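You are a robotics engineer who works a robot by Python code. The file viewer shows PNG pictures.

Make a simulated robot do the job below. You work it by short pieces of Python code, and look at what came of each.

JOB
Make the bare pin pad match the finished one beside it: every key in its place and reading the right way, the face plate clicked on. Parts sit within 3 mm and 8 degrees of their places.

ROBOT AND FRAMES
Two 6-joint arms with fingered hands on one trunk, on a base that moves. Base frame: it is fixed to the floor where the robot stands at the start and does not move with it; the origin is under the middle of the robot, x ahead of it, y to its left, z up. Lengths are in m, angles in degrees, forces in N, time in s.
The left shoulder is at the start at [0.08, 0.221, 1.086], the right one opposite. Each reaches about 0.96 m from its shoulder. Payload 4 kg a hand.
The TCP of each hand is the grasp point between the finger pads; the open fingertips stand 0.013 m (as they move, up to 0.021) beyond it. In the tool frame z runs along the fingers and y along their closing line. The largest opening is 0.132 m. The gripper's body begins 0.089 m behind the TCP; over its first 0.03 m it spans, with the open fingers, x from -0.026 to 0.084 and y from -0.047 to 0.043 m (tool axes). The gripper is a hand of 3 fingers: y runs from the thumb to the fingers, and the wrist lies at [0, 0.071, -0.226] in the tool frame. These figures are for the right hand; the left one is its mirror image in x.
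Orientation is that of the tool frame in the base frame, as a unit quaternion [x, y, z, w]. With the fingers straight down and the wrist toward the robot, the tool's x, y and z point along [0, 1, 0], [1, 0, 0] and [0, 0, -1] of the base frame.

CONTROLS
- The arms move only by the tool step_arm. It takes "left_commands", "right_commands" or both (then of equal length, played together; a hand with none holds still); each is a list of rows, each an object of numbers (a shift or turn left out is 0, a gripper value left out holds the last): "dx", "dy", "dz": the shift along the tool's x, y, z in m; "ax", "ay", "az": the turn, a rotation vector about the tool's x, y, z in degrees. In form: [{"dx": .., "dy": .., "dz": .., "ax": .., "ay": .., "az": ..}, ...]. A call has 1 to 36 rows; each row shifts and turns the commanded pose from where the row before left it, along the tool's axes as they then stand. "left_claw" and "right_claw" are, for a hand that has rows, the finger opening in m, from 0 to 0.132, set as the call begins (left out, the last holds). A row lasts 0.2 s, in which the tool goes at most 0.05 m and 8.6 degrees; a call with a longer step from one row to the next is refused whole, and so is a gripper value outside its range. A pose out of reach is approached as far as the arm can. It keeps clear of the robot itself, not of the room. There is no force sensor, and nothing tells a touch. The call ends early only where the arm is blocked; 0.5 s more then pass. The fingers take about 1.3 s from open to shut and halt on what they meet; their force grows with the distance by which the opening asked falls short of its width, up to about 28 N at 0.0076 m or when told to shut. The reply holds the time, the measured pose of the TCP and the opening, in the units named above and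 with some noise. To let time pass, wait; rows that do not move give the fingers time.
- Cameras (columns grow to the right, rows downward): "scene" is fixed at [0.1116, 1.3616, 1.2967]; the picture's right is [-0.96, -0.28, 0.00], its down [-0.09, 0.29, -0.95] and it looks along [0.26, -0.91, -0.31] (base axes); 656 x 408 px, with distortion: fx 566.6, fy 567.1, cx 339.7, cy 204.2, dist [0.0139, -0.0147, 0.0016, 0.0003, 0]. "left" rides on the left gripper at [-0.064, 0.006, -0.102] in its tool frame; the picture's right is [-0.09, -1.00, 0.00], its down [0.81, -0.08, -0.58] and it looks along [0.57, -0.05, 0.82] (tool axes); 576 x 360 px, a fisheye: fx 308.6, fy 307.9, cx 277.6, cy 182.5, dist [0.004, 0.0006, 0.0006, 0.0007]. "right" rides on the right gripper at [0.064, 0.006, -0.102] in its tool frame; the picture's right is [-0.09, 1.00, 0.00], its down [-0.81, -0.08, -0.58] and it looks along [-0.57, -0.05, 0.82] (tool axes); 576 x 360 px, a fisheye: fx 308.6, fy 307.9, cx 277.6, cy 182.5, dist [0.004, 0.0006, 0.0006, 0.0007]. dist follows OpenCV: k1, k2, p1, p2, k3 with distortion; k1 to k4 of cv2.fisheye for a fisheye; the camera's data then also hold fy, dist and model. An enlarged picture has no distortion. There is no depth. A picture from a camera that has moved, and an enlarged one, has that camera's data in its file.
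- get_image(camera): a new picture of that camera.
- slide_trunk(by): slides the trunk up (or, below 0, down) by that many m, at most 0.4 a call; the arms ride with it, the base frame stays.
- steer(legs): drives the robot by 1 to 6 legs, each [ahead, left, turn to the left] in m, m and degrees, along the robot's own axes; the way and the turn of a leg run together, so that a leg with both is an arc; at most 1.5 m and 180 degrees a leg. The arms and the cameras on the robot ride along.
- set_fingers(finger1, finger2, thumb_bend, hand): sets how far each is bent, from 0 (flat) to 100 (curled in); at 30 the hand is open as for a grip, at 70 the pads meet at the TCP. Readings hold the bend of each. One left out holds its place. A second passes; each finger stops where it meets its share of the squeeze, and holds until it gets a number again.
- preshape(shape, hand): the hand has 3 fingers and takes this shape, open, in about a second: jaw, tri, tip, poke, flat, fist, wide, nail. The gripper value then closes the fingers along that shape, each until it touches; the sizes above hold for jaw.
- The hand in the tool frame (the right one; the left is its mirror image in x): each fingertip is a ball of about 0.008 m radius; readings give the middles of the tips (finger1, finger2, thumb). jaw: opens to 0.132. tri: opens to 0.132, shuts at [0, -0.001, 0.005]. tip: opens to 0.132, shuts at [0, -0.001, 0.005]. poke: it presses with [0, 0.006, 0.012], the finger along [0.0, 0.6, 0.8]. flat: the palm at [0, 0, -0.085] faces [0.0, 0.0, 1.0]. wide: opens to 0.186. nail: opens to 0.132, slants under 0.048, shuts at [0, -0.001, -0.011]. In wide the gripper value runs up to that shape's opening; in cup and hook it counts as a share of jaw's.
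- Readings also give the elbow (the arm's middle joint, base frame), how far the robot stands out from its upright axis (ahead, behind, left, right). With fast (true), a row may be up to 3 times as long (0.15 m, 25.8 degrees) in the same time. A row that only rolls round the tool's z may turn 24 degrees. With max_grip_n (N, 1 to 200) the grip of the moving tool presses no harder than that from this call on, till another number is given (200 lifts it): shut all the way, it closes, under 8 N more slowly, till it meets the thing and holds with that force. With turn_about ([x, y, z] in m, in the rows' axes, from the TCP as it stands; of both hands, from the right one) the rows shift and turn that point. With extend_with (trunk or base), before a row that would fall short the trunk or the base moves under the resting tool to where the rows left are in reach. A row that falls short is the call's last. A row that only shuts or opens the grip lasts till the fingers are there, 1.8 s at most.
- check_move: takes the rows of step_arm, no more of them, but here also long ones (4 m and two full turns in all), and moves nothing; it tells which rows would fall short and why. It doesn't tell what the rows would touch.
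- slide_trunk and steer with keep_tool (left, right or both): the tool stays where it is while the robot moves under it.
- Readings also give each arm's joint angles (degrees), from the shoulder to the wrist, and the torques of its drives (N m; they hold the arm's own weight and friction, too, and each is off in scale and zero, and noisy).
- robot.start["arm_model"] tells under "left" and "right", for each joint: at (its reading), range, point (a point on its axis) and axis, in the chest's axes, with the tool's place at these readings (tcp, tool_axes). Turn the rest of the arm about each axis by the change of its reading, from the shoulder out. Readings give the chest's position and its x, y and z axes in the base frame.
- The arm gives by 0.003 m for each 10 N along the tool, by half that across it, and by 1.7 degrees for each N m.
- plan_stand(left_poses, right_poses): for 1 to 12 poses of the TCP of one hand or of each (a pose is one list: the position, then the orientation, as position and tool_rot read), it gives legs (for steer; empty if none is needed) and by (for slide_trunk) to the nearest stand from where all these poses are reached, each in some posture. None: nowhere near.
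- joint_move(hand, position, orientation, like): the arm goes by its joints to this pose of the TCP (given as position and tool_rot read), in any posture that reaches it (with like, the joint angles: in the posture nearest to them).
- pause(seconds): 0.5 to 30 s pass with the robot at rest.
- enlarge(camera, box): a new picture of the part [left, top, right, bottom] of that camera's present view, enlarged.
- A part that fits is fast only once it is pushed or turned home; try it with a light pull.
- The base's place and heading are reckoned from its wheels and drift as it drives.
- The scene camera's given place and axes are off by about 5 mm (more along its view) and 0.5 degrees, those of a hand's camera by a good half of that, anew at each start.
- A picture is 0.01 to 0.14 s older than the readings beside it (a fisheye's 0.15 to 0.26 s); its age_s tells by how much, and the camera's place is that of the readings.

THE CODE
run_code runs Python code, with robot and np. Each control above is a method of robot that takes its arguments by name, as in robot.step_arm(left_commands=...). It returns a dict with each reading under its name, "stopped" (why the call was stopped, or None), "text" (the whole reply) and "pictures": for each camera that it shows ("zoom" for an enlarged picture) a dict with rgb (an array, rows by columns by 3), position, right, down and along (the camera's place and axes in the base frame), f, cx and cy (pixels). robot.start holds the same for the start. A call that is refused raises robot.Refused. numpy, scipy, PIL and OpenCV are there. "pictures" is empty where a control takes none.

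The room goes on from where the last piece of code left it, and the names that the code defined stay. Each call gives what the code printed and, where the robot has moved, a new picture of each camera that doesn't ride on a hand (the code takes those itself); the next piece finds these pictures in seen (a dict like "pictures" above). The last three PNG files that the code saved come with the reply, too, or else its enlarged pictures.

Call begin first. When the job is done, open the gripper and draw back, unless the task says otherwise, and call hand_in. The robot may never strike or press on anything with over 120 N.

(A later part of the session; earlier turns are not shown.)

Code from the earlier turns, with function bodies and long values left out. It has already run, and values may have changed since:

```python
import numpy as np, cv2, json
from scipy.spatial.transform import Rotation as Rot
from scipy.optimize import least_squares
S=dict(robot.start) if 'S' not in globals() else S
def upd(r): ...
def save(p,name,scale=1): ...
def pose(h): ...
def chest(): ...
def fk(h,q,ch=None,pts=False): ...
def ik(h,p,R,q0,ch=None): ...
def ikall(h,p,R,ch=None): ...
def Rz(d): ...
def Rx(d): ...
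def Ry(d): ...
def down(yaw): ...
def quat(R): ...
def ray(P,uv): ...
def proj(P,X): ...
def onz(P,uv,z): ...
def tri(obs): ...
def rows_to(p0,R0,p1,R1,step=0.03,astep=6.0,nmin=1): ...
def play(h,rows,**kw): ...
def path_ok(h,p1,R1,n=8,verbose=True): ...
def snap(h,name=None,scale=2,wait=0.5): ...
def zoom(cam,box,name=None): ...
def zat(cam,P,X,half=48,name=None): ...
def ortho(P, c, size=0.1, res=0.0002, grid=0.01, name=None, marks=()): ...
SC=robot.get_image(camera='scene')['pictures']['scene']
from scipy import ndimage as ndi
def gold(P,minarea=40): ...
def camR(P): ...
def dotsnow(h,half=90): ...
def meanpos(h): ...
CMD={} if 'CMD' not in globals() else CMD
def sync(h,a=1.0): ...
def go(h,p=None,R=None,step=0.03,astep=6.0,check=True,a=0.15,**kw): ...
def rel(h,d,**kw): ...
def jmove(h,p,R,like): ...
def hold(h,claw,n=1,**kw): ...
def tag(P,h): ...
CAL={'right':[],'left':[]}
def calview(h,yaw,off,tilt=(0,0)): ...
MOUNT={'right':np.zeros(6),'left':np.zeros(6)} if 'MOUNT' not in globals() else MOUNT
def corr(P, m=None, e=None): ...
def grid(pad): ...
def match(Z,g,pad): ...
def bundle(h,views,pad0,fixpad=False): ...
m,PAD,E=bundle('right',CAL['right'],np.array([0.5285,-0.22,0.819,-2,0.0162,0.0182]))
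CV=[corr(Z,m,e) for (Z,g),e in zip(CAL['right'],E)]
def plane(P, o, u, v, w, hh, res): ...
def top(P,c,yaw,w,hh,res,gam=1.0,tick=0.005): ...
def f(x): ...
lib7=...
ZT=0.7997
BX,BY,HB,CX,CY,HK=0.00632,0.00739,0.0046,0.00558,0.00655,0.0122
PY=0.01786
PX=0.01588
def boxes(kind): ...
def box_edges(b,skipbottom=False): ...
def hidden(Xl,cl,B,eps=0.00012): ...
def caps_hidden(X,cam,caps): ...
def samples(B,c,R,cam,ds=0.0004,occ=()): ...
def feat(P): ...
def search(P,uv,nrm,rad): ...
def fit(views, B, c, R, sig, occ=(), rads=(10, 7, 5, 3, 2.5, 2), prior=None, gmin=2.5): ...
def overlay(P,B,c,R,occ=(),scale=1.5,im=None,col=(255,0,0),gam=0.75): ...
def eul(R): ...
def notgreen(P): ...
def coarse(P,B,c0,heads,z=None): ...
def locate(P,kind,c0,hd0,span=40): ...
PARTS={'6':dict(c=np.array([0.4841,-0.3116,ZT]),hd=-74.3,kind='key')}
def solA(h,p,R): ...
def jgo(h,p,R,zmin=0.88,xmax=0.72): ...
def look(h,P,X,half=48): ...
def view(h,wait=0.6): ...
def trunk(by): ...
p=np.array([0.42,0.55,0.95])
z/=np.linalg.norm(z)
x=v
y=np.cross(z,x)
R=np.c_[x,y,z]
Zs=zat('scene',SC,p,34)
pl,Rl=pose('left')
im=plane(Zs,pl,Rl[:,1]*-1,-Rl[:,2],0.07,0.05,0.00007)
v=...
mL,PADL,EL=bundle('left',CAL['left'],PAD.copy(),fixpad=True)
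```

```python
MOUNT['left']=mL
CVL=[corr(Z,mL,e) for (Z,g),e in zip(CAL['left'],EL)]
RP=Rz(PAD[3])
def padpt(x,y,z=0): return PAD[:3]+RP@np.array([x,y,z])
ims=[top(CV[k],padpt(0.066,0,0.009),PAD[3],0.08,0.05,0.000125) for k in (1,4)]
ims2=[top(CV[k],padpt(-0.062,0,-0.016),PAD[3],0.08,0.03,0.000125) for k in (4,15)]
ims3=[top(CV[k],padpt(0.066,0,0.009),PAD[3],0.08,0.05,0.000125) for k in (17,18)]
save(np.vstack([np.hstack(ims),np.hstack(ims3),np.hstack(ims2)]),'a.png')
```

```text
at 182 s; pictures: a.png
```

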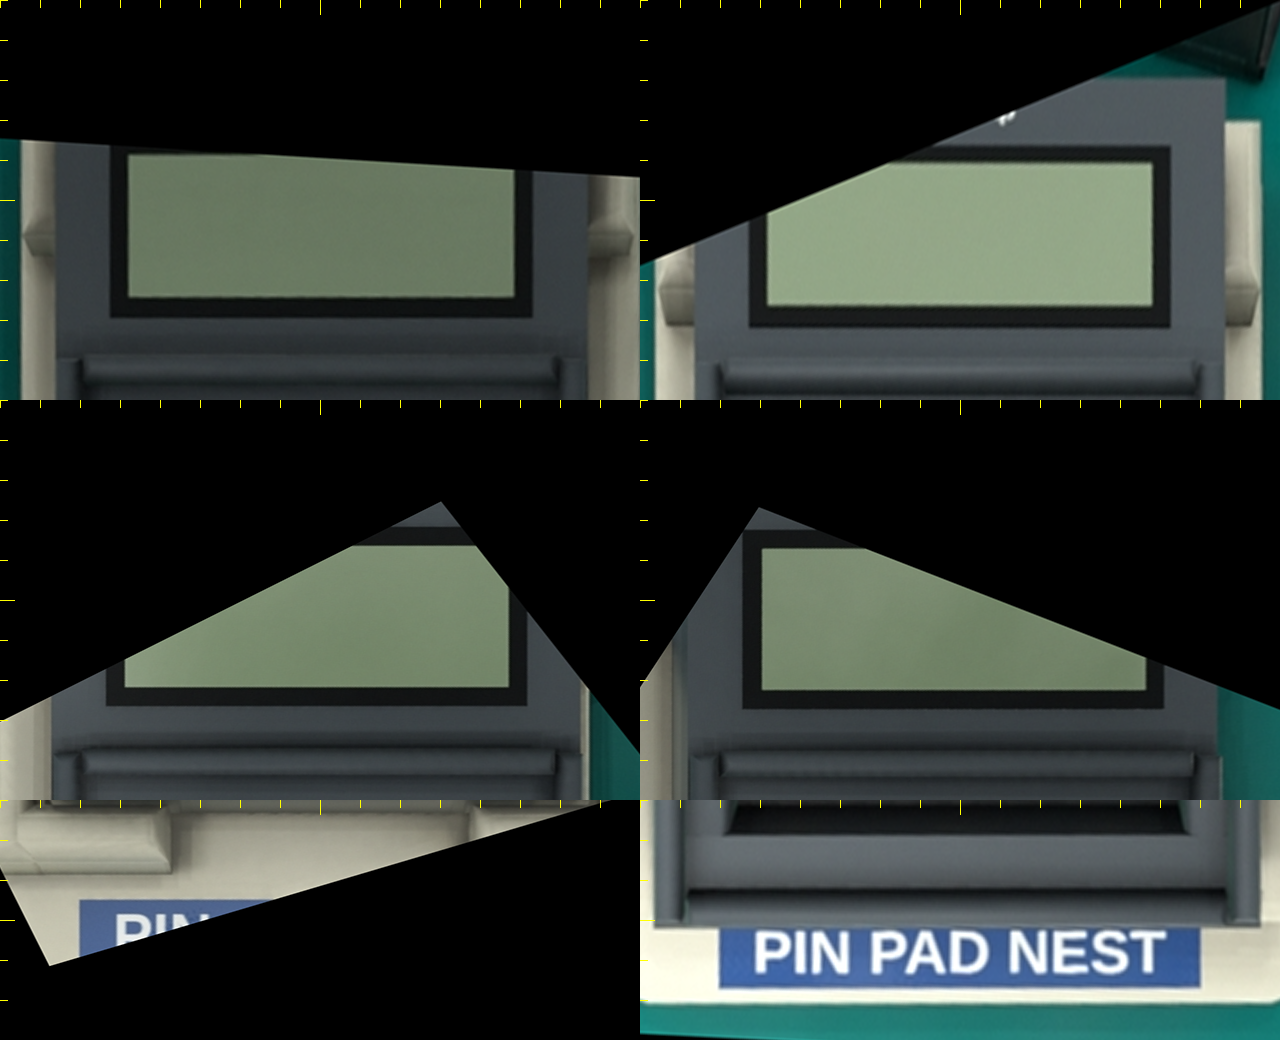

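```python
lib9=r'''
def rect_samples(r,n=None,ds=0.001):
    xa,xb,ya,yb,z=r; X=[];Tn=[]
    if n is None: n=(int((xb-xa)/ds),int((yb-ya)/ds))
    for y in (ya,yb):
        for x in np.linspace(xa+0.001,xb-0.001,n[0]): X.append((x,y,z)); Tn.append((1,0,0))
    for x in (xa,xb):
        for y in np.linspace(ya+0.001,yb-0.001,n[1]): X.append((x,y,z)); Tn.append((0,1,0))
    return np.array(X),np.array(Tn,float)
BODY=(-0.0475,0.083,-0.0335,0.0335,-0.016,0.0075)
CELL={'1':(0,0),'2':(0,1),'3':(0,2),'4':(1,0),'5':(1,1),'6':(1,2),'7':(2,0),'8':(2,1),'9':(2,2),'S':(3,1),'C':(4,1)}
def cell(n): i,j=CELL[n]; return np.array([(2-i)*PX,(1-j)*PY,-0.0002])
PLACED={} if 'PLACED' not in globals() else PLACED
def lm_samples(cam,occ=(),obox=()):
    cl=RP.T@(cam-PAD[:3]); XS=[];TS=[];WS=[]
    X,Tn=rect_samples(DISP); XS+=[X];TS+=[Tn];WS+=[np.ones(len(X))]
    X,Tn=rect_samples(LABEL); ok=~hidden(X,cl,[BODY],eps=-0.001); XS+=[X[ok]];TS+=[Tn[ok]];WS+=[0.7*np.ones(ok.sum())]
    full=set()
    for n in PLACED:
        i,j=CELL[n]; full|={(i,j)} if n not in 'SC' else {(i,0),(i,1),(i,2)}
    a=np.arange(20)*np.pi/10
    for i in range(5):
        for j in range(3):
            if (i,j) in full: continue
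            c=np.array([(2-i)*PX,(1-j)*PY,0]); X=c+DOTR*np.c_[np.cos(a),np.sin(a),0*a]; Tn=np.c_[-np.sin(a),np.cos(a),0*a]
            W=X+(cl-X)*(0.006/cl[2])-c; ok=(np.abs(W[:,0])<0.0067)&(np.abs(W[:,1])<0.0076)
            XS+=[X[ok]];TS+=[Tn[ok]];WS+=[np.ones(ok.sum())]
    XS=np.vstack(XS);TS=np.vstack(TS);WS=np.concatenate(WS)
    B=[]
    for n in PLACED:
        c=cell(n); ey=BY+(PY if n in 'SC' else 0); B.append((c[0]-BX,c[0]+BX,c[1]-ey,c[1]+ey,0,0.013))
    ok=~hidden(XS,cl,B,eps=-0.0003)
    XS=PAD[:3]+XS@RP.T; TS=TS@RP.T
    if len(occ): ok&=~caps_hidden(XS,cam,occ)
    for Bx,c,R in obox: ok&=~hidden((XS-c)@R,R.T@(cam-c),Bx,eps=-0.001)
    return XS[ok],TS[ok],WS[ok]
Z6=np.zeros(6)
def padfix(views,occ=(),obox=(),rads=(12,8,4,3,2),e0=None,extra=None):
    # one pose error e for pictures taken at one stand of the hand
    e=np.zeros(6) if e0 is None else e0.copy()
    for rad in rads:
        D=[]
        for P in views:
            feat(P); Q=corr(P,Z6,e); XS,TS,WS=lm_samples(np.array(Q['position']),occ,obox)
            if extra is not None:
                X2,T2,W2=extra(np.array(Q['position'])); XS=np.vstack([XS,X2]);TS=np.vstack([TS,T2]);WS=np.r_[WS,W2]
            uv=proj(Q,XS); H,W=P['rgb'].shape[:2]; ok=(uv[:,0]>4)&(uv[:,0]<W-5)&(uv[:,1]>4)&(uv[:,1]<H-5)
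            XS,TS,WS,uv=XS[ok],TS[ok],WS[ok],uv[ok]
            if len(XS)==0: continue
            t=proj(Q,XS+TS*1e-4)-uv; t/=np.linalg.norm(t,axis=1)[:,None]; n=np.c_[-t[:,1],t[:,0]]
            d,g=search(Q,uv,n,rad); D.append((P,XS,uv+n*d[:,None],n,WS*np.clip((g-4)/8,0,1)))
        def res(x): return np.concatenate([((proj(corr(P,Z6,x),XS)-tg)*n).sum(1) for P,XS,tg,n,w in D])
        w=np.concatenate([d[4] for d in D]); s_=max(0.5,rad/4)
        def f(x):
            r=res(x)*w; r=np.sign(r)*s_*np.sqrt(np.log1p((r/s_)**2)); return np.r_[r/1.5,x[:3]/0.0015,x[3:]/0.002]
        s=least_squares(f,e,x_scale=[1e-3]*3+[0.01]*3); e=s.x
    r=res(e); return e,dict(inl=round(float(np.mean((np.abs(r)<0.8)&(w>0.1))),2),n=len(r),sd=np.round(np.sqrt(np.diag(np.linalg.inv(s.jac.T@s.jac)))[:3]*1e3,2))
'''
open('lib9.py','w').write(lib9); exec(lib9)
DISP=np.array([0.0553,0.0733,-0.0244,0.0244,0.007]); LABEL=np.array([-0.0705,-0.0595,-0.030,0.030,-0.016]); DOTR=0.0031
def fitrect(r0,views,hide):
    r=r0.copy(); nn=(12,40)
    for rad in (6,4,3,2):
        D=[]
        for P in views:
            X,Tn=rect_samples(r,nn); ok=np.ones(len(X),bool)
            if hide: ok&=~hidden(X,RP.T@(P['position']-PAD[:3]),[BODY],eps=-0.001)
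            uv=proj(P,PAD[:3]+X@RP.T); t=proj(P,PAD[:3]+(X+Tn*1e-4)@RP.T)-uv; t/=np.linalg.norm(t,axis=1)[:,None]; n=np.c_[-t[:,1],t[:,0]]
            d,g=search(P,uv,n,rad); D.append((P,uv+n*d[:,None],n,ok*np.clip((g-6)/8,0,1)))
        f=lambda x: np.concatenate([w*((proj(P,PAD[:3]+rect_samples(x,nn)[0]@RP.T)-tg)*n).sum(1) for P,tg,n,w in D])
        s=least_squares(f,r,loss='cauchy',f_scale=0.7,x_scale=1e-3); r=s.x
    w=np.concatenate([d[3] for d in D]); print(r*1e3,'rms',np.sqrt(np.mean(s.fun[w>0.5]**2)),(w>0.5).sum()); return r
DISP=fitrect(DISP,CV+CVL,False); LABEL=fitrect(LABEL,CV+CVL,True)
for k in (0,5,11,15,18):
    e,q=padfix([corr(CAL['right'][k][0])]); print(e[:3]*1e3,np.degrees(e[3:]),E[k,:3]*1e3,q)
for k in (0,4,9,10):
    e,q=padfix([corr(CAL['left'][k][0])]); print(e[:3]*1e3,np.degrees(e[3:]),EL[k,:3]*1e3+(PAD[:3]-PADL[:3])*1e3,q)
```

```text
[ 55.0946  73.1634 -24.3891  24.472    6.24  ] rms 0.7117582157515128 1696
[-68.8869 -60.069  -29.3924  29.7707 -13.7893] rms 1.3551883150944977 1506
[ 0.2859  0.6211 -0.334 ] [-0.002   0.0227  0.043 ] [ 0.4958  0.5639 -0.6827] {'inl': 0.78, 'n': 366, 'sd': array([0.13, 0.15, 0.2 ])}
[-0.3977  0.5428  1.2744] [0.0214 0.0312 0.0145] [-0.3767  0.6183  1.2514] {'inl': 0.83, 'n': 477, 'sd': array([0.14, 0.15, 0.1 ])}
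[-0.3893 -1.267   0.2312] [-0.0089  0.0208 -0.018 ] [-0.1624 -1.2511 -0.1599] {'inl': 0.8, 'n': 367, 'sd': array([0.13, 0.14, 0.19])}
[-0.4053  0.4631  0.2326] [ 0.0029  0.0023 -0.0691] [-0.4814  0.4254  0.1258] {'inl': 0.83, 'n': 432, 'sd': array([0.1 , 0.15, 0.17])}
[0.6448 0.5304 0.0112] [-0.0001 -0.033   0.0261] [ 0.5797  0.3288 -0.2052] {'inl': 0.82, 'n': 443, 'sd': array([0.11, 0.13, 0.13])}
[-0.6749 -0.7422  0.8999] [ 0.0027 -0.0648 -0.0602] [-0.7169 -0.755   0.7736] {'inl': 0.87, 'n': 423, 'sd': array([0.11, 0.15, 0.16])}
[0.3157 0.0186 2.0745] [ 0.0133 -0.0464 -0.0991] [ 0.1748 -0.0173  1.6878] {'inl': 0.84, 'n': 426, 'sd': array([0.11, 0.16, 0.17])}
[-0.2661 -0.9595  1.0238] [ 0.0043 -0.0646 -0.1384] [-0.2204 -0.9259  0.944 ] {'inl': 0.8, 'n': 487, 'sd': array([0.19, 0.25, 0.2 ])}
[0.9267 1.1133 0.86  ] [ 0.0091 -0.0626 -0.1299] [0.7983 1.0649 0.6261] {'inl': 0.85, 'n': 425, 'sd': array([0.1 , 0.14, 0.16])}
at 182 s; pictures: none, as the robot has not moved
```

```python
lib9=lib9.replace("X.append((x,y,z)); Tn.append((1,0,0))","X.append((x,y,z)); Tn.append((-1 if y==ya else 1,0,0))").replace("X.append((x,y,z)); Tn.append((0,1,0))","X.append((x,y,z)); Tn.append((0,1 if x==xa else -1,0))")
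lib9=lib9.replace("TS+=[Tn[ok]];WS+=[0.7*","TS+=[-Tn[ok]];WS+=[0.7*").replace("Tn=np.c_[-np.sin(a),np.cos(a),0*a]","Tn=-np.c_[-np.sin(a),np.cos(a),0*a]").replace("d,g=search(Q,uv,n,rad)","d,g=search(Q,uv,n,rad,pol=1)")
lib7=lib7.replace("def search(P,uv,nrm,rad):","def search(P,uv,nrm,rad,pol=0):").replace("G=np.linalg.norm(I[:,2:]-I[:,:-2],axis=2); s=s[1:-1]","G=np.linalg.norm(I[:,2:]-I[:,:-2],axis=2) if pol==0 else np.maximum(0,pol*(I[:,2:]-I[:,:-2]).sum(2)/1.732); s=s[1:-1]")
open('lib9.py','w').write(lib9); exec(lib9); open('lib7.py','w').write(lib7); exec(lib7)
def fitrect(r0,views,hide,pol):
    r=r0.copy(); nn=(12,40)
    for rad in (6,4,3,2,2):
        D=[]
        for P in views:
            X,Tn=rect_samples(r,nn); ok=np.ones(len(X),bool)
            if hide: ok&=~hidden(X,RP.T@(P['position']-PAD[:3]),[BODY],eps=-0.001)
            uv=proj(P,PAD[:3]+X@RP.T); t=proj(P,PAD[:3]+(X+Tn*1e-4)@RP.T)-uv; t/=np.linalg.norm(t,axis=1)[:,None]; n=np.c_[-t[:,1],t[:,0]]
            d,g=search(P,uv,n,rad,pol); D.append((P,uv+n*d[:,None],n,ok*np.clip((g-6)/8,0,1)))
        f=lambda x: np.concatenate([w*((proj(P,PAD[:3]+rect_samples(x,nn)[0]@RP.T)-tg)*n).sum(1) for P,tg,n,w in D])
        s=least_squares(f,r,loss='cauchy',f_scale=0.7,x_scale=1e-3); r=s.x
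    w=np.concatenate([d[3] for d in D]); print(r*1e3,'rms',np.sqrt(np.mean(s.fun[w>0.5]**2)),(w>0.5).sum()); return r
DISP=fitrect(DISP,CV,False,1); LABEL=fitrect(np.array([-0.0705,-0.0595,-0.030,0.030,-0.016]),CV,True,-1)
# left views re-posed in the right camera's pad frame
CVL=[]
for Z,g in CAL['left']:
    e,q=padfix([corr(Z)]); CVL.append(corr(corr(Z),Z6,e)); print(e[:3]*1e3,np.degrees(e[3:]),q)
for k in (0,5,11,15,18):
    e,q=padfix([corr(CAL['right'][k][0])]); print(e[:3]*1e3,np.degrees(e[3:]),E[k,:3]*1e3,q)
```

```text
[ 54.9758  73.0477 -24.4064  24.4114   6.4533] rms 0.1687681600268211 1219
[-68.8538 -60.0614 -29.7022  29.7033 -13.5777] rms 0.2061461979640608 752
[-0.7766 -0.7757  0.7606] [ 0.011  -0.0397 -0.0605] {'inl': 0.95, 'n': 425, 'sd': array([0.11, 0.15, 0.17])}
[-0.3478  0.496   0.0631] [-0.0008 -0.0461 -0.0903] {'inl': 0.93, 'n': 440, 'sd': array([0.11, 0.15, 0.13])}
[-0.7939 -1.8031  0.8677] [ 0.0019 -0.0414 -0.1216] {'inl': 0.94, 'n': 505, 'sd': array([0.17, 0.2 , 0.14])}
[-0.4683 -1.1449  1.2662] [-0.0166 -0.0101 -0.0788] {'inl': 0.93, 'n': 399, 'sd': array([0.16, 0.23, 0.21])}
[0.2411 0.0508 1.898 ] [ 0.0115 -0.0023 -0.085 ] {'inl': 0.92, 'n': 426, 'sd': array([0.11, 0.16, 0.17])}
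[ 0.5329 -0.3178  0.9585] [ 0.0053 -0.0213 -0.0697] {'inl': 0.86, 'n': 454, 'sd': array([0.19, 0.21, 0.16])}
[-0.4535 -1.0713  2.0635] [ 0.0124  0.0092 -0.1364] {'inl': 0.95, 'n': 425, 'sd': array([0.11, 0.15, 0.16])}
[-0.8587 -0.5475  1.5338] [ 0.0123 -0.0188 -0.0541] {'inl': 0.94, 'n': 425, 'sd': array([0.13, 0.16, 0.15])}
[-0.4816  0.609   0.8511] [ 0.0134 -0.0198 -0.0864] {'inl': 0.96, 'n': 418, 'sd': array([0.14, 0.2 , 0.22])}
[-0.3163 -0.9222  0.8548] [ 0.0002 -0.0323 -0.1226] {'inl': 0.91, 'n': 487, 'sd': array([0.2 , 0.25, 0.2 ])}
[0.8187 1.0586 0.7507] [ 0.0169 -0.0402 -0.1317] {'inl': 0.92, 'n': 425, 'sd': array([0.1 , 0.15, 0.16])}
[ 0.2711  0.6115 -0.2904] [-0.0032  0.0192  0.0299] [ 0.4958  0.5639 -0.6827] {'inl': 0.78, 'n': 366, 'sd': array([0.13, 0.15, 0.19])}
[-0.4087  0.5353  1.2982] [0.0208 0.0226 0.0177] [-0.3767  0.6183  1.2514] {'inl': 0.81, 'n': 477, 'sd': array([0.14, 0.15, 0.1 ])}
[-0.4075 -1.2738  0.2845] [-0.01    0.0174 -0.0247] [-0.1624 -1.2511 -0.1599] {'inl': 0.8, 'n': 367, 'sd': array([0.13, 0.14, 0.19])}
[-0.5457  0.426   0.2082] [-0.0024  0.0013 -0.0611] [-0.4814  0.4254  0.1258] {'inl': 0.79, 'n': 432, 'sd': array([0.1 , 0.15, 0.16])}
[ 0.5618  0.4727 -0.0083] [-0.0091 -0.0277  0.0092] [ 0.5797  0.3288 -0.2052] {'inl': 0.88, 'n': 442, 'sd': array([0.11, 0.13, 0.12])}
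at 182 s; pictures: none, as the robot has not moved
```

```python
go('left',[0.48,-0.10,0.94],down(100)); go('left',[0.40,0.25,0.95],down(125))
TIPS={'left':[],'right':[]}
for gap in (0.132,0.11,0.09,0.06,0.03,0.012):
    upd(robot.step_arm(left_commands=[dict(dx=0)],right_commands=[dict(dx=0)],left_claw=gap,right_claw=gap)); upd(robot.pause(seconds=0.8))
    for h in ('left','right'):
        P=view(h,0); tp,tR=pose(h)
        for i,t in enumerate(S[h+'_fingertips']):
            Z=tag(zat(h,P,tp+tR@np.array(t),48),h); TIPS[h].append((gap,i,np.array(t),Z))
def ballpts(P,X,r,a):
    d=X-P['position']; L=np.linalg.norm(d); d=d/L; u=P['tR'][:,2]-d*(d@P['tR'][:,2]); u/=np.linalg.norm(u); v=np.cross(d,u); v*=np.sign(v@P['tR'][:,1])
    return X-d*r*r/L+r*np.sqrt(1-r*r/L/L)*(np.cos(a)[:,None]*u+np.sin(a)[:,None]*v)
rows=[]
for h in ('left','right'):
    ims=[]
    for k in (0,1,2,15,16,17):
        gap,i,t,Z=TIPS[h][k]; Q=corr(Z); im=(255*(Z['rgb']/255.)**0.7).astype(np.uint8)
        for u,v in proj(Q,ballpts(Q,Q['tp']+Q['tR']@t,0.008,np.radians(np.arange(-90,91,10)))): cv2.circle(im,(int(u),int(v)),3,(255,0,0),-1)
        ims.append(cv2.resize(im,(230,230),interpolation=cv2.INTER_AREA))
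    rows.append(np.hstack(ims))
save(np.vstack(rows),'a.png')
for h in TIPS: print(h,np.array([t[2] for t in TIPS[h]]).reshape(-1,9)*1e3)
```

```text
left [[-12.3  74.    5.2  12.   73.4   4.6  -1.  -74.9   4.6]
 [-12.2  62.8   5.4  11.8  62.7   4.7   0.  -64.3   3.8]
 [-11.3  52.9   5.5  11.7  53.1   4.9   0.5 -53.6   3.4]
 [-12.5  38.1   5.3  11.8  38.4   5.1  -0.8 -38.4   4.1]
 [-12.1  22.8   5.   11.9  22.9   4.3   0.5 -24.2   3.5]
 [-12.   14.3   5.1  12.   14.2   5.    0.5 -14.9   3.6]]
right [[ 12.3  74.2   5.2 -11.9  74.3   4.9   0.4 -74.7   3.6]
 [ 12.5  62.5   5.4 -11.8  63.3   5.1   0.3 -64.3   4.6]
 [ 12.1  52.7   5.2 -11.9  53.    4.7  -0.4 -53.7   4. ]
 [ 11.5  37.4   5.5 -11.8  37.4   4.8  -0.1 -38.7   3.8]
 [ 11.5  21.1   4.8 -12.1  22.1   5.4   0.4 -24.6   4.2]
 [ 12.2  13.2   5.7 -11.6  14.1   5.7  -0.6 -14.8   4.4]]
at 200 s; pictures: scene, a.png
```

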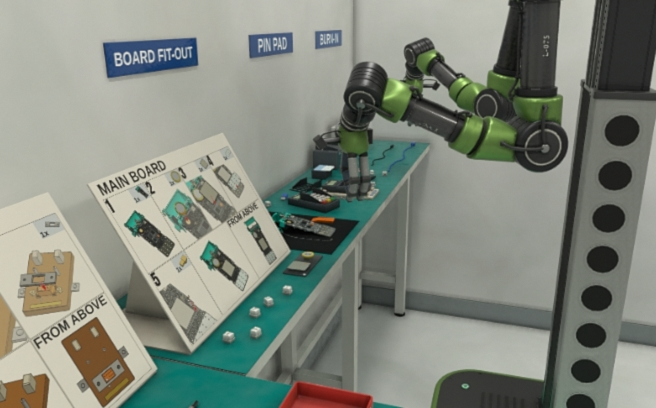

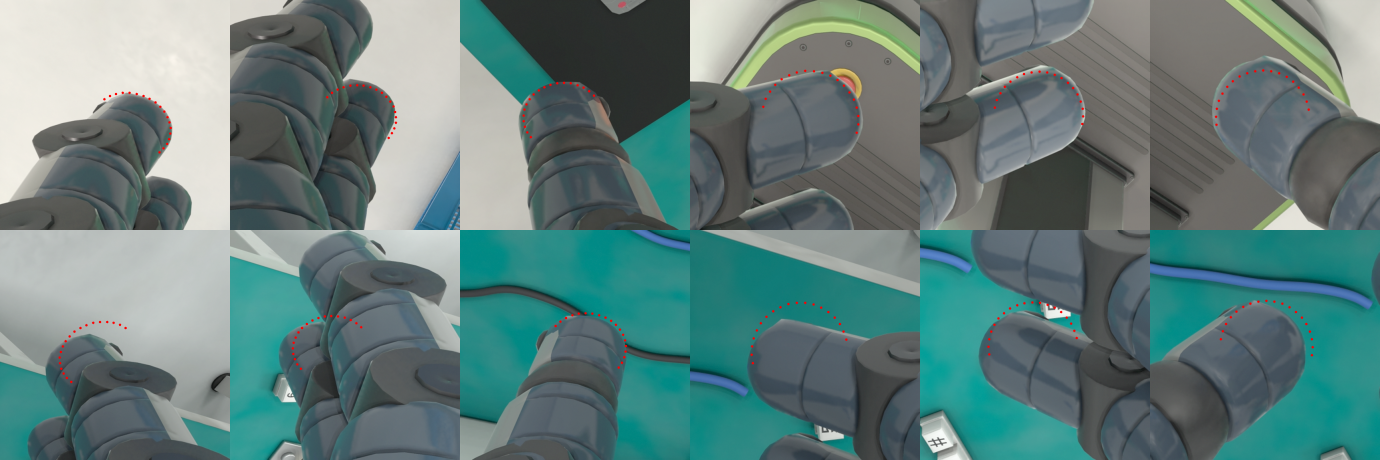

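```python
ims=[]
for h in ('left','right'):
    P=view(h,0); tp,tR=pose(h); Z=look(h,P,tp+tR@np.array([0,0,0.003]),80)
    im=(255*(Z['rgb']/255.)**0.7).astype(np.uint8)
    for t in S[h+'_fingertips']:
        for u,v in proj(Z,ballpts(Z,tp+tR@np.array(t),0.008,np.radians(np.arange(0,360,10)))): cv2.circle(im,(int(u),int(v)),1,(255,0,0),-1)
    ims.append(im); print(h,tR.T@(Z['position']-tp),tR.T@camR(Z))
    R0=robot.get_image(camera=h)['pictures'][h]; print('  raw',tR.T@(R0['position']-tp))
save(np.hstack(ims),'a.png',1.2)
for h in TIPS: print(h,np.array([t[3]['tR'].T@(t[3]['position']-t[3]['tp']) for t in TIPS[h]][::3])*1e3)
```

```text
left [-0.0632  0.0036 -0.1009] [[-0.0939  0.8126  0.5753]
 [-0.9956 -0.073  -0.0593]
 [-0.0062 -0.5783  0.8158]]
  raw [-0.0644  0.005  -0.1015]
right [ 0.0621  0.0042 -0.102 ] [[-0.0937 -0.8167 -0.5694]
 [ 0.9956 -0.074  -0.0577]
 [ 0.005  -0.5723  0.8201]]
  raw [ 0.0624  0.004  -0.1013]
left [[ -64.4242    4.9623 -101.4684]
 [ -64.4242    4.9623 -101.4684]
 [ -64.4242    4.9623 -101.4684]
 [ -64.4242    4.9623 -101.4684]
 [ -64.4242    4.9623 -101.4684]
 [ -64.4242    4.9623 -101.4684]]
right [[  62.3763    3.9945 -101.2902]
 [  62.3763    3.9945 -101.2902]
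 [  62.3763    3.9945 -101.2902]
 [  62.3763    3.9945 -101.2902]
 [  62.3763    3.9945 -101.2902]
 [  62.3763    3.9945 -101.2902]]
at 200 s; pictures: a.png
```

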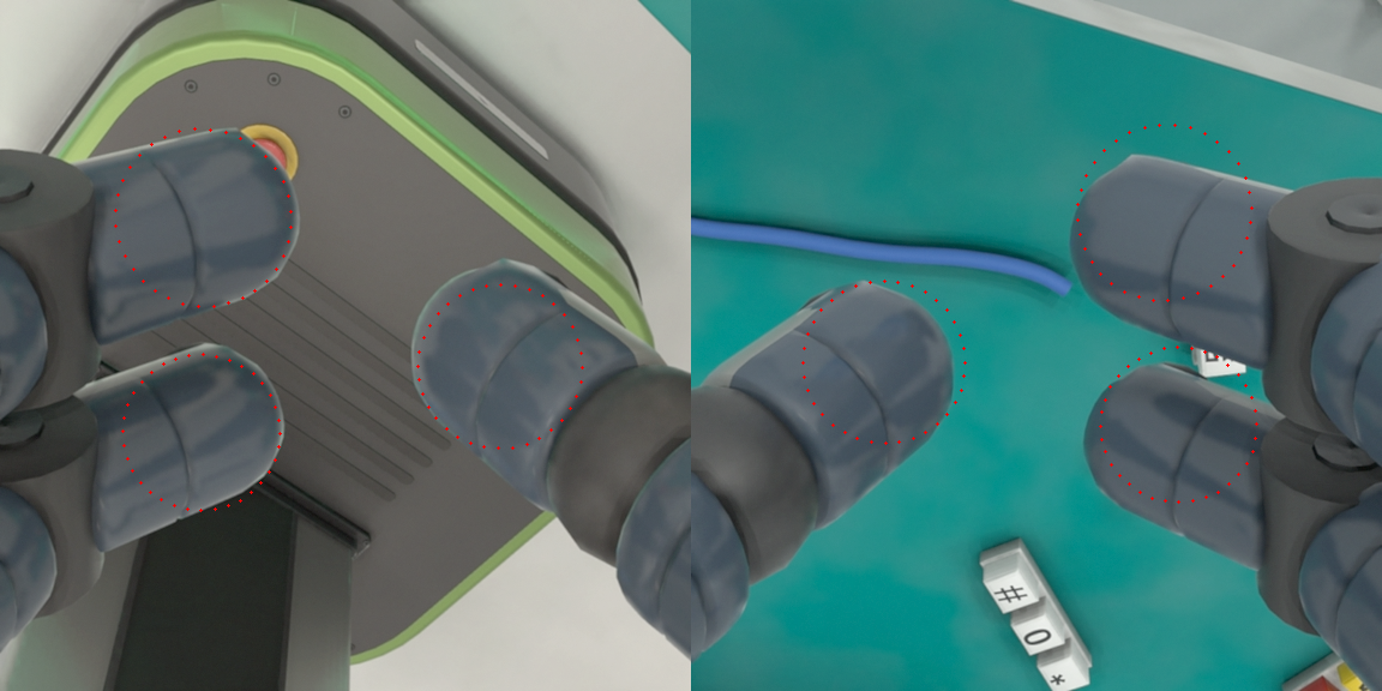

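```python
for h in CAL:
    A=np.array([Z['tR'].T@(Z['position']-Z['tp']) for Z,g in CAL[h]])*1e3; print(h,A.mean(0),A.std(0))
    Rs=Rot.from_matrix([Z['tR'].T@camR(Z) for Z,g in CAL[h]]); print(Rs.mean().as_matrix(),np.degrees((Rs*Rs.mean().inv()).as_rotvec().std(0)))
Mx=np.diag([-1.,1,1])
A=np.vstack([np.array([Z['tR'].T@(Z['position']-Z['tp']) for Z,g in CAL['right']]),np.array([Mx@Z['tR'].T@(Z['position']-Z['tp']) for Z,g in CAL['left']])]); print(A.mean(0)*1e3)
# how do the per-view errors relate to the TCP-vs-camera difference?
d=np.array([Z['tp']+Z['tR']@A.mean(0)-Z['position'] for Z,g in CAL['right']]); print('slope',(d*E[:,:3]).sum()/(d*d).sum(),d.std(0),E[:,:3].std(0))
```

```text
right [  64.1105    5.6126 -101.9273] [0.8247 1.1331 0.6474]
[[-0.0928 -0.8148 -0.5723]
 [ 0.9957 -0.0762 -0.053 ]
 [-0.0004 -0.5747  0.8183]] [0.0624 0.0977 0.0785]
left [ -64.2641    5.772  -100.9174] [0.7919 1.0249 0.6367]
[[-0.0927  0.8147  0.5724]
 [-0.9957 -0.076  -0.0531]
 [ 0.0002 -0.5748  0.8183]] [0.0815 0.0556 0.1046]
[  64.1668    5.6711 -101.557 ]
slope 0.4916470243869719 [0.0008 0.0011 0.0006] [0.0006 0.0007 0.0005]
at 200 s; pictures: none, as the robot has not moved
```

```python
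lib10=r'''
def _on(M): U,_,Vt=np.linalg.svd(np.array(M)); return U@Vt
CN={'right':_on([[-0.0928,-0.8148,-0.5723],[0.9957,-0.0761,-0.053],[-0.0002,-0.5747,0.8183]]),'left':_on([[-0.0928,0.8148,0.5723],[-0.9957,-0.0761,-0.053],[0.0002,-0.5747,0.8183]])}
CAM0={'right':np.array([0.0641,0.0058,-0.1017]),'left':np.array([-0.0641,0.0058,-0.1017])}
def fuse(P):
    if P.get('fused'): return P
    h=P['hand']; tR=_on(camR(P))@CN[h].T
    P['position']=(np.array(P['position'])+P['tp']+tR@CAM0[h])/2; P['tR']=tR; P['tp']=P['position']-tR@CAM0[h]; P['fused']=True
    return P
def tag(P,h):
    P['hand']=h; P['tp'],P['tR']=pose(h); P['q']=list(S[h+'_joint angles']); return fuse(P)
'''
open('lib10.py','w').write(lib10); exec(lib10)
for h in CAL:
    for Z,g in CAL[h]: fuse(Z)
    for t in TIPS[h]: fuse(t[3])
# fingertip outline points
def tipnom(i,t,h):
    return np.array([[0.012,-0.012,0][i]*(1 if h=='right' else -1),t[1],[0.0051,0.0051,0.004][i]])
TD={'left':[],'right':[]}
for h in TIPS:
    for gap,i,t,Z in TIPS[h]:
        Q=corr(Z); t=tipnom(i,t,h); sg=1 if i==2 else -1
        a=np.radians(np.arange(35,101,5))*sg if gap>0.05 else np.radians(np.arange(50,141,6))*sg
        X=ballpts(Q,Q['tp']+Q['tR']@t,0.008,a); uv=proj(Q,X); n=uv-proj(Q,Q['tp']+Q['tR']@t); n/=np.linalg.norm(n,axis=1)[:,None]
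        d,g=search(Q,uv,n,22); ok=g>4
        TD[h].append((Z,t,(uv+n*d[:,None])[ok])); 
        print(h,gap,i,np.round(d[ok]).astype(int).tolist())
```

```text
left 0.132 0 [-3, -4, -5, -5, -5, -4, -4, -4, -3, -2, -1, 1, 3, 6]
left 0.132 1 [-9, -11, -13, -14, -15, -14, -14, -15, -15, -15, -14, -13, -10, -8]
left 0.132 2 [18, 18, 18, 18, 14, 1, 18, 19, 20, 22, 20, 22, 1]
left 0.11 0 [-7, -8, -7, -7, -6, -5, -6, -6, -6, -6, -6, -5, -4, -3]
left 0.11 1 [-7, -9, -9, -9, -10, -11, -11, -13, -14, -15, -15, -14, -13, -14]
left 0.11 2 [22, 12, 22, 22, 22, 21, 21, 21, 18, 21, 22, 22, 19]
left 0.09 0 [-7, -8, -8, -9, -9, -10, -9, -8, -8, -7, -8, -9, -9, -8]
left 0.09 1 [-3, -4, -5, -7, -9, -10, -10, -10, -10, -11, -12, -13, -14, -14]
left 0.09 2 [18, 18, 18, 19, 19, 19, 17, 15, 14, 14, 15, 15, 14, 15]
left 0.06 0 [-4, -2, -7, -7, -7, -7, -8, -8, -1, -4, -9, -9, -6, -8]
left 0.06 1 [-6, -7, 0, -1, -2, 9, -5, -7, -8, -9, -9, -10, -11, -12]
left 0.06 2 [18, 18, 17, 16, 15, 15, 15, 15, 15, 14, 13, 12, 12, 12]
left 0.03 0 [-10, -10, -10, -10, -19, -12, -12, -12, -12, -11, -9, -8, 9, -8, -7, -6]
left 0.03 1 [-4, -6, -7, -8, -8, -10, -12, -14, -15, -15, -15, -16, -17, -18, -17, -17]
left 0.03 2 [22, 20, 3]
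left 0.012 0 [-5, -5, -5, 0, 0, 0, 0, -1, -2, -2, -2, -1, -2, -3, -3, -3]
left 0.012 1 [-1, -2, -3, -4, -4, -5, -6, -8, -10, -11, -10, -11, -12, -13, -14, -13]
left 0.012 2 [-6, -8, 22, 22, 22, 21, 21, 21, 20, 18, 17, 17, 17, 16, 17]
right 0.132 0 [6, 6, 9, 9, 10, 11, 12, 12, 13, 14, 15, 17, 21, 22]
right 0.132 1 [9, 9, 9, 8, 8, 8, 8, 9, 8, 9, 11, 12, 14, 18]
right 0.132 2 [11, 10, 10, 11, 11, 11, 11, 12, 13, 15, 18, 22]
right 0.11 0 [-5, -4, -4, -2, -1, 0, 1, 1, 2, 2, 3, 4, 5, 6]
right 0.11 1 [5, 5, 5, 5, 6, 6, 6, 5, 4, 3, 3, 4, 4, 4]
right 0.11 2 [20, 20, 21, 20, 21, 20, 19, 19, 20, 21, 20, 21, 22, -4]
right 0.09 0 [-3, -2, -2, -2, -1, -1, 0, 2, 4, 5, 4, 4, 4, 5]
right 0.09 1 [4, 5, 5, 4, 3, 1, 1, 2, 2, 2, 1, 1, -1, -1]
right 0.09 2 [10, 10, 10, 11, 11, 11, 11, 10, 10, 10, 10, 12, 12, 12]
right 0.06 0 [-7, -6, -5, -4, -3, -2, -1, 0, 0, 1, 1, 3, 4, 5]
right 0.06 1 [-2, -2, -2, -1, -1, 0, 0, 0, 0, -1, -2, -1, -1, -1]
right 0.06 2 [13, 13, 12, 10, 10, 10, 11, 11, 12, 11, 11, 11, 10, 11]
right 0.03 0 [-22, -22, -21, -21, -19, -18, -16, -15, -15, -14, -12, -9, -6, -5, -1, -2]
right 0.03 1 [-4, -4, -4, -4, -3, -3, -3, -4, -5, -4, -3, 4, 15, -3, -3, -3]
right 0.03 2 [18, 22, 22, 22, 22, 22, 19, 22, 22, 20, 22, 22, 22, 22, 22, 21]
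right 0.012 0 [-18, -18, -18, -18, -17, -16, -15, -14, 17, 6, 0, -11, -9, -6, -6, -6]
right 0.012 1 [1, 0, 0, 0, -1, -1, -1, -3, -5, -5, -4, -3, -4, -6, -6, -6]
right 0.012 2 [10, 10, 11, 11, 10, 8, 9, 10, 12, 12, 10, 10, 11, 12, 13, 16]
at 200 s; pictures: none, as the robot has not moved
```

```python
from scipy.sparse import lil_matrix
TD={'left':[],'right':[]}
for h in TIPS:
    for gap,i,t,Z in TIPS[h]:
        Q=corr(Z); t=tipnom(i,t,h); sg=1 if i==2 else -1
        a=np.radians(np.arange(35,101,5))*sg if gap>0.05 else np.radians(np.arange(50,141,6))*sg
        X=ballpts(Q,Q['tp']+Q['tR']@t,0.009 if i==2 else 0.0079,a); uv=proj(Q,X); n=uv-proj(Q,Q['tp']+Q['tR']@t); n/=np.linalg.norm(n,axis=1)[:,None]
        d,g=search(Q,uv,n,26); ok=(g>3)&(np.abs(d-ndi.median_filter(d,7))<4)
        TD[h].append((Z,i,t,(uv+n*d[:,None])[ok]))
VW=[(h,Z,match(corr(Z),g,PAD)) for h in ('right','left') for Z,g in CAL[h]]
nV=len(VW); nT=36
def fj(x,parts=False):
    ms={'right':x[:6],'left':x[6:12]}; pad=x[12:18]; G=grid(pad); r=[]; rad=x[18:20]
    for k,(h,Z,(j,uv,_)) in enumerate(VW):
        e=x[20+6*k:26+6*k]; r+=[((proj(corr(Z,ms[h],e),G[j])-uv)/0.3).ravel(),e[:3]/0.00045,e[3:]/0.001]
    o=20+6*nV; k=0; rt=[]
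    for h in ('right','left'):
        for Z,i,t,uv in TD[h]:
            Q=corr(Z,ms[h]); X=Q['tp']+Q['tR']@(t+[0,x[o+k],0]); D=ray(Q,uv); v=X-Q['position']
            dist=np.linalg.norm(np.cross(D,v),axis=1); rt+=[(dist-rad[int(i==2)])/0.0007,[x[o+k]/0.0004]]; k+=1
    r+=rt+[x[:3]/0.003,x[3:6]/0.006,x[6:9]/0.003,x[9:12]/0.006,(rad-[0.008,0.0088])/0.0004]
    if parts: return np.concatenate(rt)
    return np.concatenate(r)
x0=np.r_[MOUNT['right'],MOUNT['left'],PAD,0.008,0.009,np.zeros(6*nV+nT)]
s=least_squares(fj,x0,x_scale='jac',loss='soft_l1',f_scale=2,max_nfev=25)
sd=np.sqrt(np.diag(np.linalg.inv(s.jac.T@s.jac)))
for nm,a in (('right',0),('left',6)): print(nm,s.x[a:a+3]*1e3,np.degrees(s.x[a+3:a+6]),'sd',sd[a:a+3]*1e3,np.degrees(sd[a+3:a+6]),'tool',CN[nm]@s.x[a:a+3]*1e3)
print(s.x[12:20].tolist(),sd[12:20]); print('tips rms mm',np.sqrt(np.mean(fj(s.x,True)**2))*0.7)
EE=s.x[20:20+6*nV].reshape(-1,6); print(EE[:,:3].std(0)*1e3,EE[:19,:3].mean(0)*1e3,EE[19:,:3].mean(0)*1e3); sJ=s
```

```text
right [-0.1834  0.4135 -0.9162] [ 0.236   0.016  -0.4152] sd [0.2219 0.166  0.3466] [0.051  0.0695 0.0816] tool [ 0.2044 -0.1654 -0.9874]
left [1.7442 1.1116 0.6096] [-0.1335  0.4509 -0.0064] sd [0.3076 0.2333 0.3513] [0.0834 0.0957 0.0839] tool [ 1.0928 -1.8536 -0.1396]
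[0.5258146078331078, -0.22032328737830362, 0.822027359761525, -1.4252830000739285, 0.015991738137179447, 0.0179876495148381, 0.007865748361116568, 0.009042709893292308] [0.0001 0.0001 0.0004 0.0941 0.     0.0001 0.0001 0.0002]
tips rms mm 0.2972836494576468
[0.4375 0.3099 0.4054] [ 0.039  -0.0038 -0.0378] [-0.0033  0.0096  0.0705]
at 200 s; pictures: none, as the robot has not moved
```

```python
MOUNT['right']=sJ.x[:6].copy(); MOUNT['left']=sJ.x[6:12].copy(); PAD=sJ.x[12:18].copy(); RP=Rz(PAD[3])
lib7=lib7.replace("ZT=0.7997","ZT=0.7984").replace("0.00632,0.00739,0.0046,0.00558,0.00655,0.0122","0.00637,0.00744,0.00465,0.00562,0.0066,0.0123").replace("PY=0.01786; PX=0.01588","PY=0.018; PX=0.016")
open('lib7.py','w').write(lib7); exec(lib7)
CV=[corr(Z,MOUNT[h],e) for (h,Z,_),e in zip(VW,EE)]
DISP=fitrect(DISP*1.007,CV,False,1); LABEL=fitrect(LABEL*1.007,CV,True,-1); DOTR=0.00315
for v in PARTS.values(): v['c'][2]=ZT
# feasibility of picks
c,C=chest()
def feas(h,p,yaw):
    out=[]
    for zc in (1.58,1.53,1.48,1.43,1.38,1.33):
        S['chest position']=[c[0],c[1],zc]; ok=True
        for dz in (0,0.07):
            q=solA(h,np.array(p)+[0,0,dz],down(yaw))
            if q is None or q[5]<-112 or abs(q[6])>169 or q[3]<20: ok=False; break
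        if ok: out.append(zc)
    S['chest position']=c.tolist(); return out
for n,v in PARTS.items():
    h='left' if n in '12348' else 'right'
    print(n,h,{py:(round((py+v['hd']+180)%360-180),feas(h,v['c']+[0,0,0.016],py+v['hd'])) for py in (90,-90,0,180)})
for h in ('left','right'):
    print(h,{py:feas(h,PAD[:3]+[0,0,0.02],py+PAD[3]) for py in (90,-90,0,180)})
```

```text
[ 55.3504  73.541  -24.5771  24.574    6.5042] rms 0.161872326943563 1703
[-69.3377 -60.4922 -29.9113  29.8775 -13.6476] rms 0.19068031158908527 1600
6 right {90: (16, []), -90: (-164, [1.58, 1.53, 1.48, 1.43, 1.38, 1.33]), 0: (-74, [1.58, 1.53]), 180: (106, [1.58, 1.53, 1.48, 1.43, 1.38, 1.33])}
5 right {90: (23, [1.53]), -90: (-157, [1.58, 1.53, 1.48, 1.43, 1.38, 1.33]), 0: (-67, []), 180: (113, [1.58, 1.53, 1.48, 1.43, 1.38, 1.33])}
7 right {90: (-71, []), -90: (109, [1.58, 1.53, 1.48, 1.43, 1.38, 1.33]), 0: (-161, [1.58, 1.53, 1.48, 1.43, 1.38, 1.33]), 180: (19, [])}
S right {90: (40, [1.43]), -90: (-140, [1.53, 1.48, 1.43, 1.38, 1.33]), 0: (-50, []), 180: (130, [1.53, 1.48, 1.43, 1.38, 1.33])}
C right {90: (-30, []), -90: (150, [1.58, 1.53, 1.48, 1.43, 1.38, 1.33]), 0: (-120, [1.53, 1.48, 1.43, 1.38, 1.33]), 180: (60, [1.48, 1.43])}
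9 right {90: (-38, []), -90: (142, [1.38, 1.33]), 0: (-128, [1.38, 1.33]), 180: (52, [])}
1 left {90: (-5, []), -90: (175, [1.58, 1.53, 1.48, 1.43, 1.38, 1.33]), 0: (-95, [1.58, 1.53, 1.48, 1.43, 1.38, 1.33]), 180: (85, [1.53])}
4 left {90: (-40, [1.53, 1.48, 1.43]), -90: (140, [1.53, 1.48, 1.43, 1.38, 1.33]), 0: (-130, [1.58, 1.53, 1.48, 1.43, 1.38, 1.33]), 180: (50, [])}
2 left {90: (165, [1.53, 1.48, 1.43, 1.38, 1.33]), -90: (-15, []), 0: (75, []), 180: (-105, [1.58, 1.53, 1.48, 1.43, 1.38, 1.33])}
8 left {90: (-104, [1.53, 1.48, 1.43, 1.38, 1.33]), -90: (76, []), 0: (166, [1.53, 1.48, 1.43, 1.38, 1.33]), 180: (-14, [])}
3 left {90: (171, [1.48, 1.43, 1.38, 1.33]), -90: (-9, []), 0: (81, []), 180: (-99, [1.48, 1.43, 1.38, 1.33])}
left {90: [1.48, 1.43, 1.38, 1.33], -90: [], 0: [], 180: [1.48, 1.43, 1.38, 1.33]}
right {90: [1.58, 1.53, 1.48, 1.43], -90: [1.58, 1.53, 1.48, 1.43], 0: [], 180: []}
at 200 s; pictures: none, as the robot has not moved
```

```python
lib11=r'''
def fingers(h,tp,tR):
    occ=[]; T_=np.array(S[h+'_fingertips'])
    for i,t in enumerate(T_):
        t=np.array([[0.012,-0.012,0][i]*(1 if h=='right' else -1),t[1],[0.0051,0.0051,0.004][i]])
        if i<2: pts=[t,t+[0,0.017,-0.0146],np.array([t[0],max(0.043,t[1]+0.022),-0.035]),np.array([t[0],0.028,-0.085])]; rr=[0.0087,0.011,0.014,0.013]
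        else: pts=[t,t+[0,-0.0125,-0.019],np.array([0,min(-0.043,t[1]-0.022),-0.037]),np.array([0,-0.032,-0.085])]; rr=[0.0098,0.011,0.015,0.014]
        for k in range(3):
            for s in np.linspace(0,1,6): occ.append((tp+tR@(pts[k]+(pts[k+1]-pts[k])*s),rr[k]+(rr[k+1]-rr[k])*s))
    return occ
GRIP=np.array([0,0.0016,0.0163])   # bottom middle of a held key, tool frame
def wrap(a): return (a+180)%360-180
def tyaw(R): return np.degrees(np.arctan2(R[1,1],R[0,1]))
def seekey(h,n,first=False,name=None):
    v=PARTS[n]; B=boxes(v['kind']); P=view(h,0.5); half=48 if v['kind']=='key' else 84
    Z=look(h,P,v['c']+[0,0,0.007],half); occ=fingers(h,Z['tp'],Z['tR'])
    c,R,q=fit([Z],B,v['c'],Rz(v['hd']),np.array([.01,.01,0.0005,1e-3,1e-3,20]),occ=occ,rads=(24,16,10,6,4,3,2) if first else (14,9,6,4,3,2),prior=(np.r_[v['c'][:2],ZT],Rz(v['hd'])))
    loc=Z['tR'].T@(c-Z['tp']); v['c']=np.r_[c[:2],ZT]; v['hd']=eul(R)[0]
    if name: save(overlay(Z,B,c,R,occ),name)
    print(' ',n,'at',c,'hd %.1f'%v['hd'],'in tool',np.round(loc*1e3,2),'rel yaw %.1f'%wrap(tyaw(Z['tR'])-v['hd']),'inl',q['inl'],q['n'])
    return Z,c,loc,q
def stepto(h,Z,c,up,yaw,grip=None):
    grip=GRIP if grip is None else grip
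    R=down(yaw); d=(c-R@grip+[0,0,up])-Z['tp']; dR=R@Z['tR'].T
    go(h,CMD[h][0]+d,dR@CMD[h][1],step=0.006 if up<0.012 else 0.015,a=0,check=False)
def approach(h,n,py,gap=None):
    v=PARTS[n]; gap=gap or (0.026 if v['kind']=='key' else 0.062)
    R=down(v['hd']+py); go(h,v['c']-R@GRIP+[0,0,0.035],R,**{h+'_claw':gap})
    Z,c,loc,q=seekey(h,n,True,'a.png'); assert q['inl']>0.5
    stepto(h,Z,c,0.016,v['hd']+py); Z,c,loc,q=seekey(h,n,False,'a.png'); assert q['inl']>0.5
    return Z,c
def descend(h,n,py,Z,c):
    v=PARTS[n]
    stepto(h,Z,c,0.004,v['hd']+py); Z,c,loc,q=seekey(h,n); assert q['inl']>0.45
    for it in range(6):
        stepto(h,Z,c,0.0,v['hd']+py); Z,c,loc,q=seekey(h,n,False,'a.png'); assert q['inl']>0.45
        e=loc-GRIP
        if abs(e[0])<0.0004 and abs(e[1])<0.0007 and abs(e[2])<0.00055: break
    return Z,c
HELD={} if 'HELD' not in globals() else HELD
def seeheld(h,n,name='b.png',wait=0.5,rads=(14,9,6,4,3,2)):
    v=PARTS[n]; B=boxes(v['kind']); P=view(h,wait); cl,Rl=HELD[h]
    Z=look(h,P,P['tp']+P['tR']@(cl-[0,0,0.007]),48 if v['kind']=='key' else 84); tp,tR=Z['tp'],Z['tR']; occ=fingers(h,tp,tR)
    c,R,q=fit([Z],B,tp+tR@cl,tR@Rl,np.array([.002,.002,.0012,5,5,8]),occ=occ,rads=rads)
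    HELD[h]=(tR.T@(c-tp),tR.T@R)
    if name: save(overlay(Z,B,c,R,occ),name)
    print('  held',n,np.round(HELD[h][0]*1e3,2),'hd,pitch,roll',np.round(eul(R),1),'inl',q['inl'],q['n'],'sd',np.round(q['sd'],2),'gap',S[h+'_finger_gap'])
    return P,Z,c,R,q
def grab(h,n,Z,c,force=4):
    HELD[h]=(Z['tR'].T@(c-Z['tp']),Z['tR'].T@Rz(PARTS[n]['hd']))
    hold(h,0.0,max_grip_n=force); g0=1
    for i in range(8):
        upd(robot.pause(seconds=0.5)); g=S[h+'_finger_gap']
        if abs(g-g0)<0.0003: break
        g0=g
    print('  gap',S[h+'_finger_gap'],np.array(S[h+'_fingertips'])[:,1])
'''
open('lib11.py','w').write(lib11); exec(lib11)
trunk(0.06)
go('right',[0.44,-0.40,0.97],down(100))
jgo('right',[0.46,-0.36,0.95],down(-140),zmin=0.88,xmax=0.66)
go('right',[0.484,-0.31,0.90],down(-164))
Z,c=approach('right','6',-90)
```

```text
jgo [ 30.  -1.   0. 105.  37. -88. 115.] lo [ 0.4339 -0.4679  0.9347] hi [ 0.5888 -0.3448  1.0192]
  6 at [ 0.4841 -0.3116  0.7984] hd -74.3 in tool [ 1.97  1.15 53.48] rel yaw -89.9 inl 0.0 279
Traceback (most recent call last):
  File "code40", line 64, in <module>
    Z,c=approach('right','6',-90)
        ~~~~~~~~^^^^^^^^^^^^^^^^^
AssertionError
at 211 s; pictures: scene, a.png
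```

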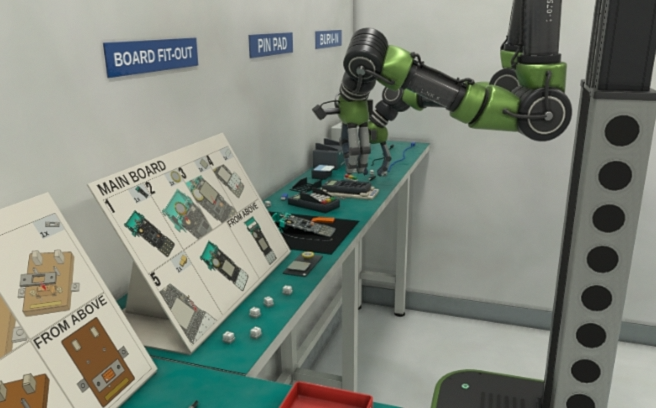

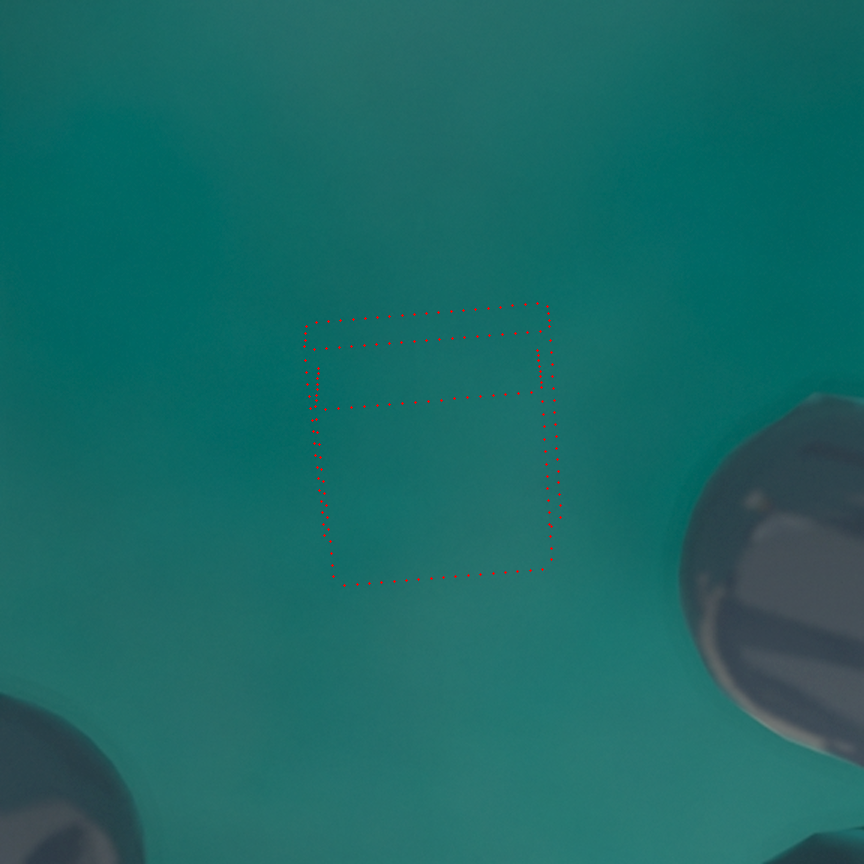

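```python
P=view('right',0); save(P,'r.png',2); print(pose('right'),S['robot x, y, heading'],P['position'])
zoom('scene',[300,150,410,218],'b.png')
```

```text
(array([ 0.4846, -0.3099,  0.8517]), array([[ 0.2731, -0.962 , -0.0032],
       [-0.962 , -0.2731,  0.0024],
       [-0.0032,  0.0024, -1.    ]])) [0.0038, -0.0031, -0.0] [ 0.4974 -0.3736  0.9542]
at 211 s; pictures: r.png, b.png
```

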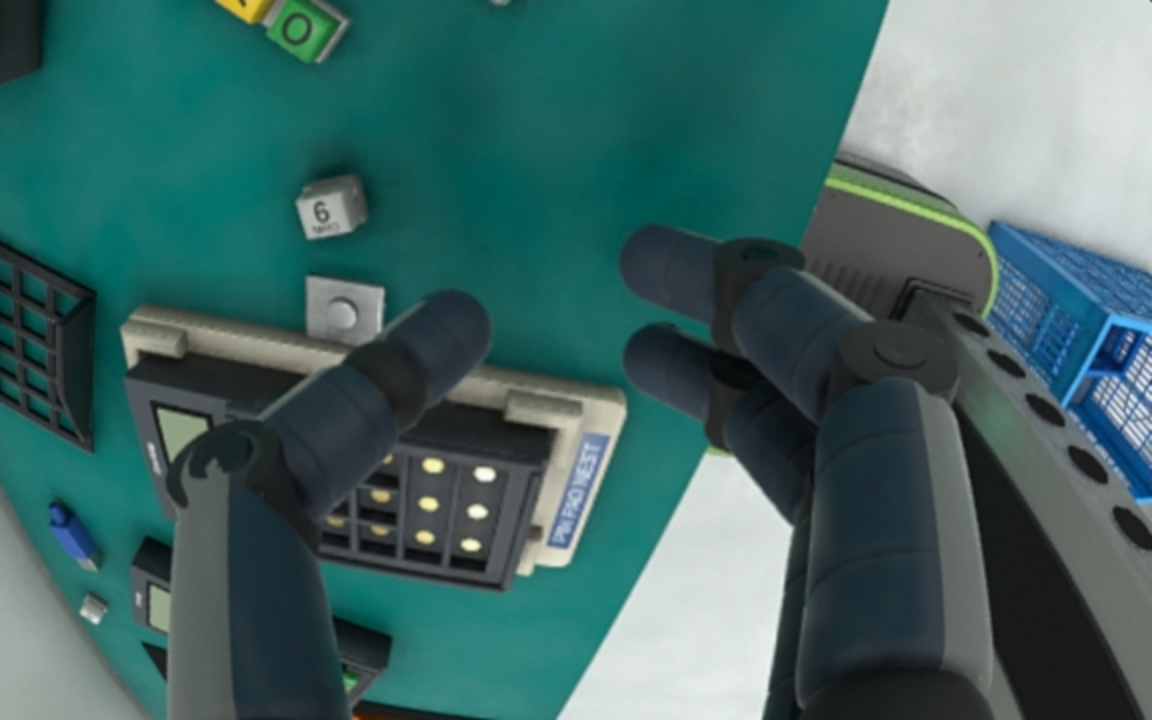

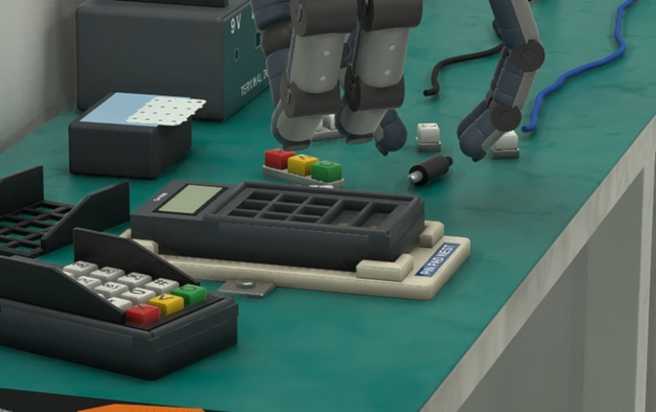

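```python
c0=onz(P,(332/2,207/2),ZT+0.006)[0]; Z=look('right',P,c0,48); c,R,q=locate(Z,'key',c0,-74); print(c,eul(R),q); save(overlay(Z,boxes('key'),c,R),'b.png')
PARTS['6'].update(c=c,hd=eul(R)[0])
go('right',[0.50,-0.33,0.93],down(-160)); hold('right',0.12)
P=view('right')
im=(255*(P['rgb']/255.)**0.8).astype(np.uint8); im=cv2.resize(im,None,fx=2,fy=2,interpolation=cv2.INTER_CUBIC)
for n,v in PARTS.items():
    u=proj(P,v['c']+[0,0,0.012])[0]*2+0.5
    if np.abs(u).max()<3000: cv2.circle(im,(int(u[0]),int(u[1])),4,(255,0,255),-1)
save(im,'r.png')
Zp=look('right',P,PAD[:3],110); print(padfix([Zp],fingers('right',Zp['tp'],Zp['tR'])))
```

```text
[ 0.5457 -0.3093  0.7984] [-72.4412  -0.      -0.    ] (np.float64(0.99), 0.75)
(array([ 0.0007,  0.0002, -0.0003, -0.0001, -0.0002, -0.0001]), {'inl': 0.99, 'n': 486, 'sd': array([0.28, 0.25, 0.28])})
at 214 s; pictures: scene, b.png, r.png
```

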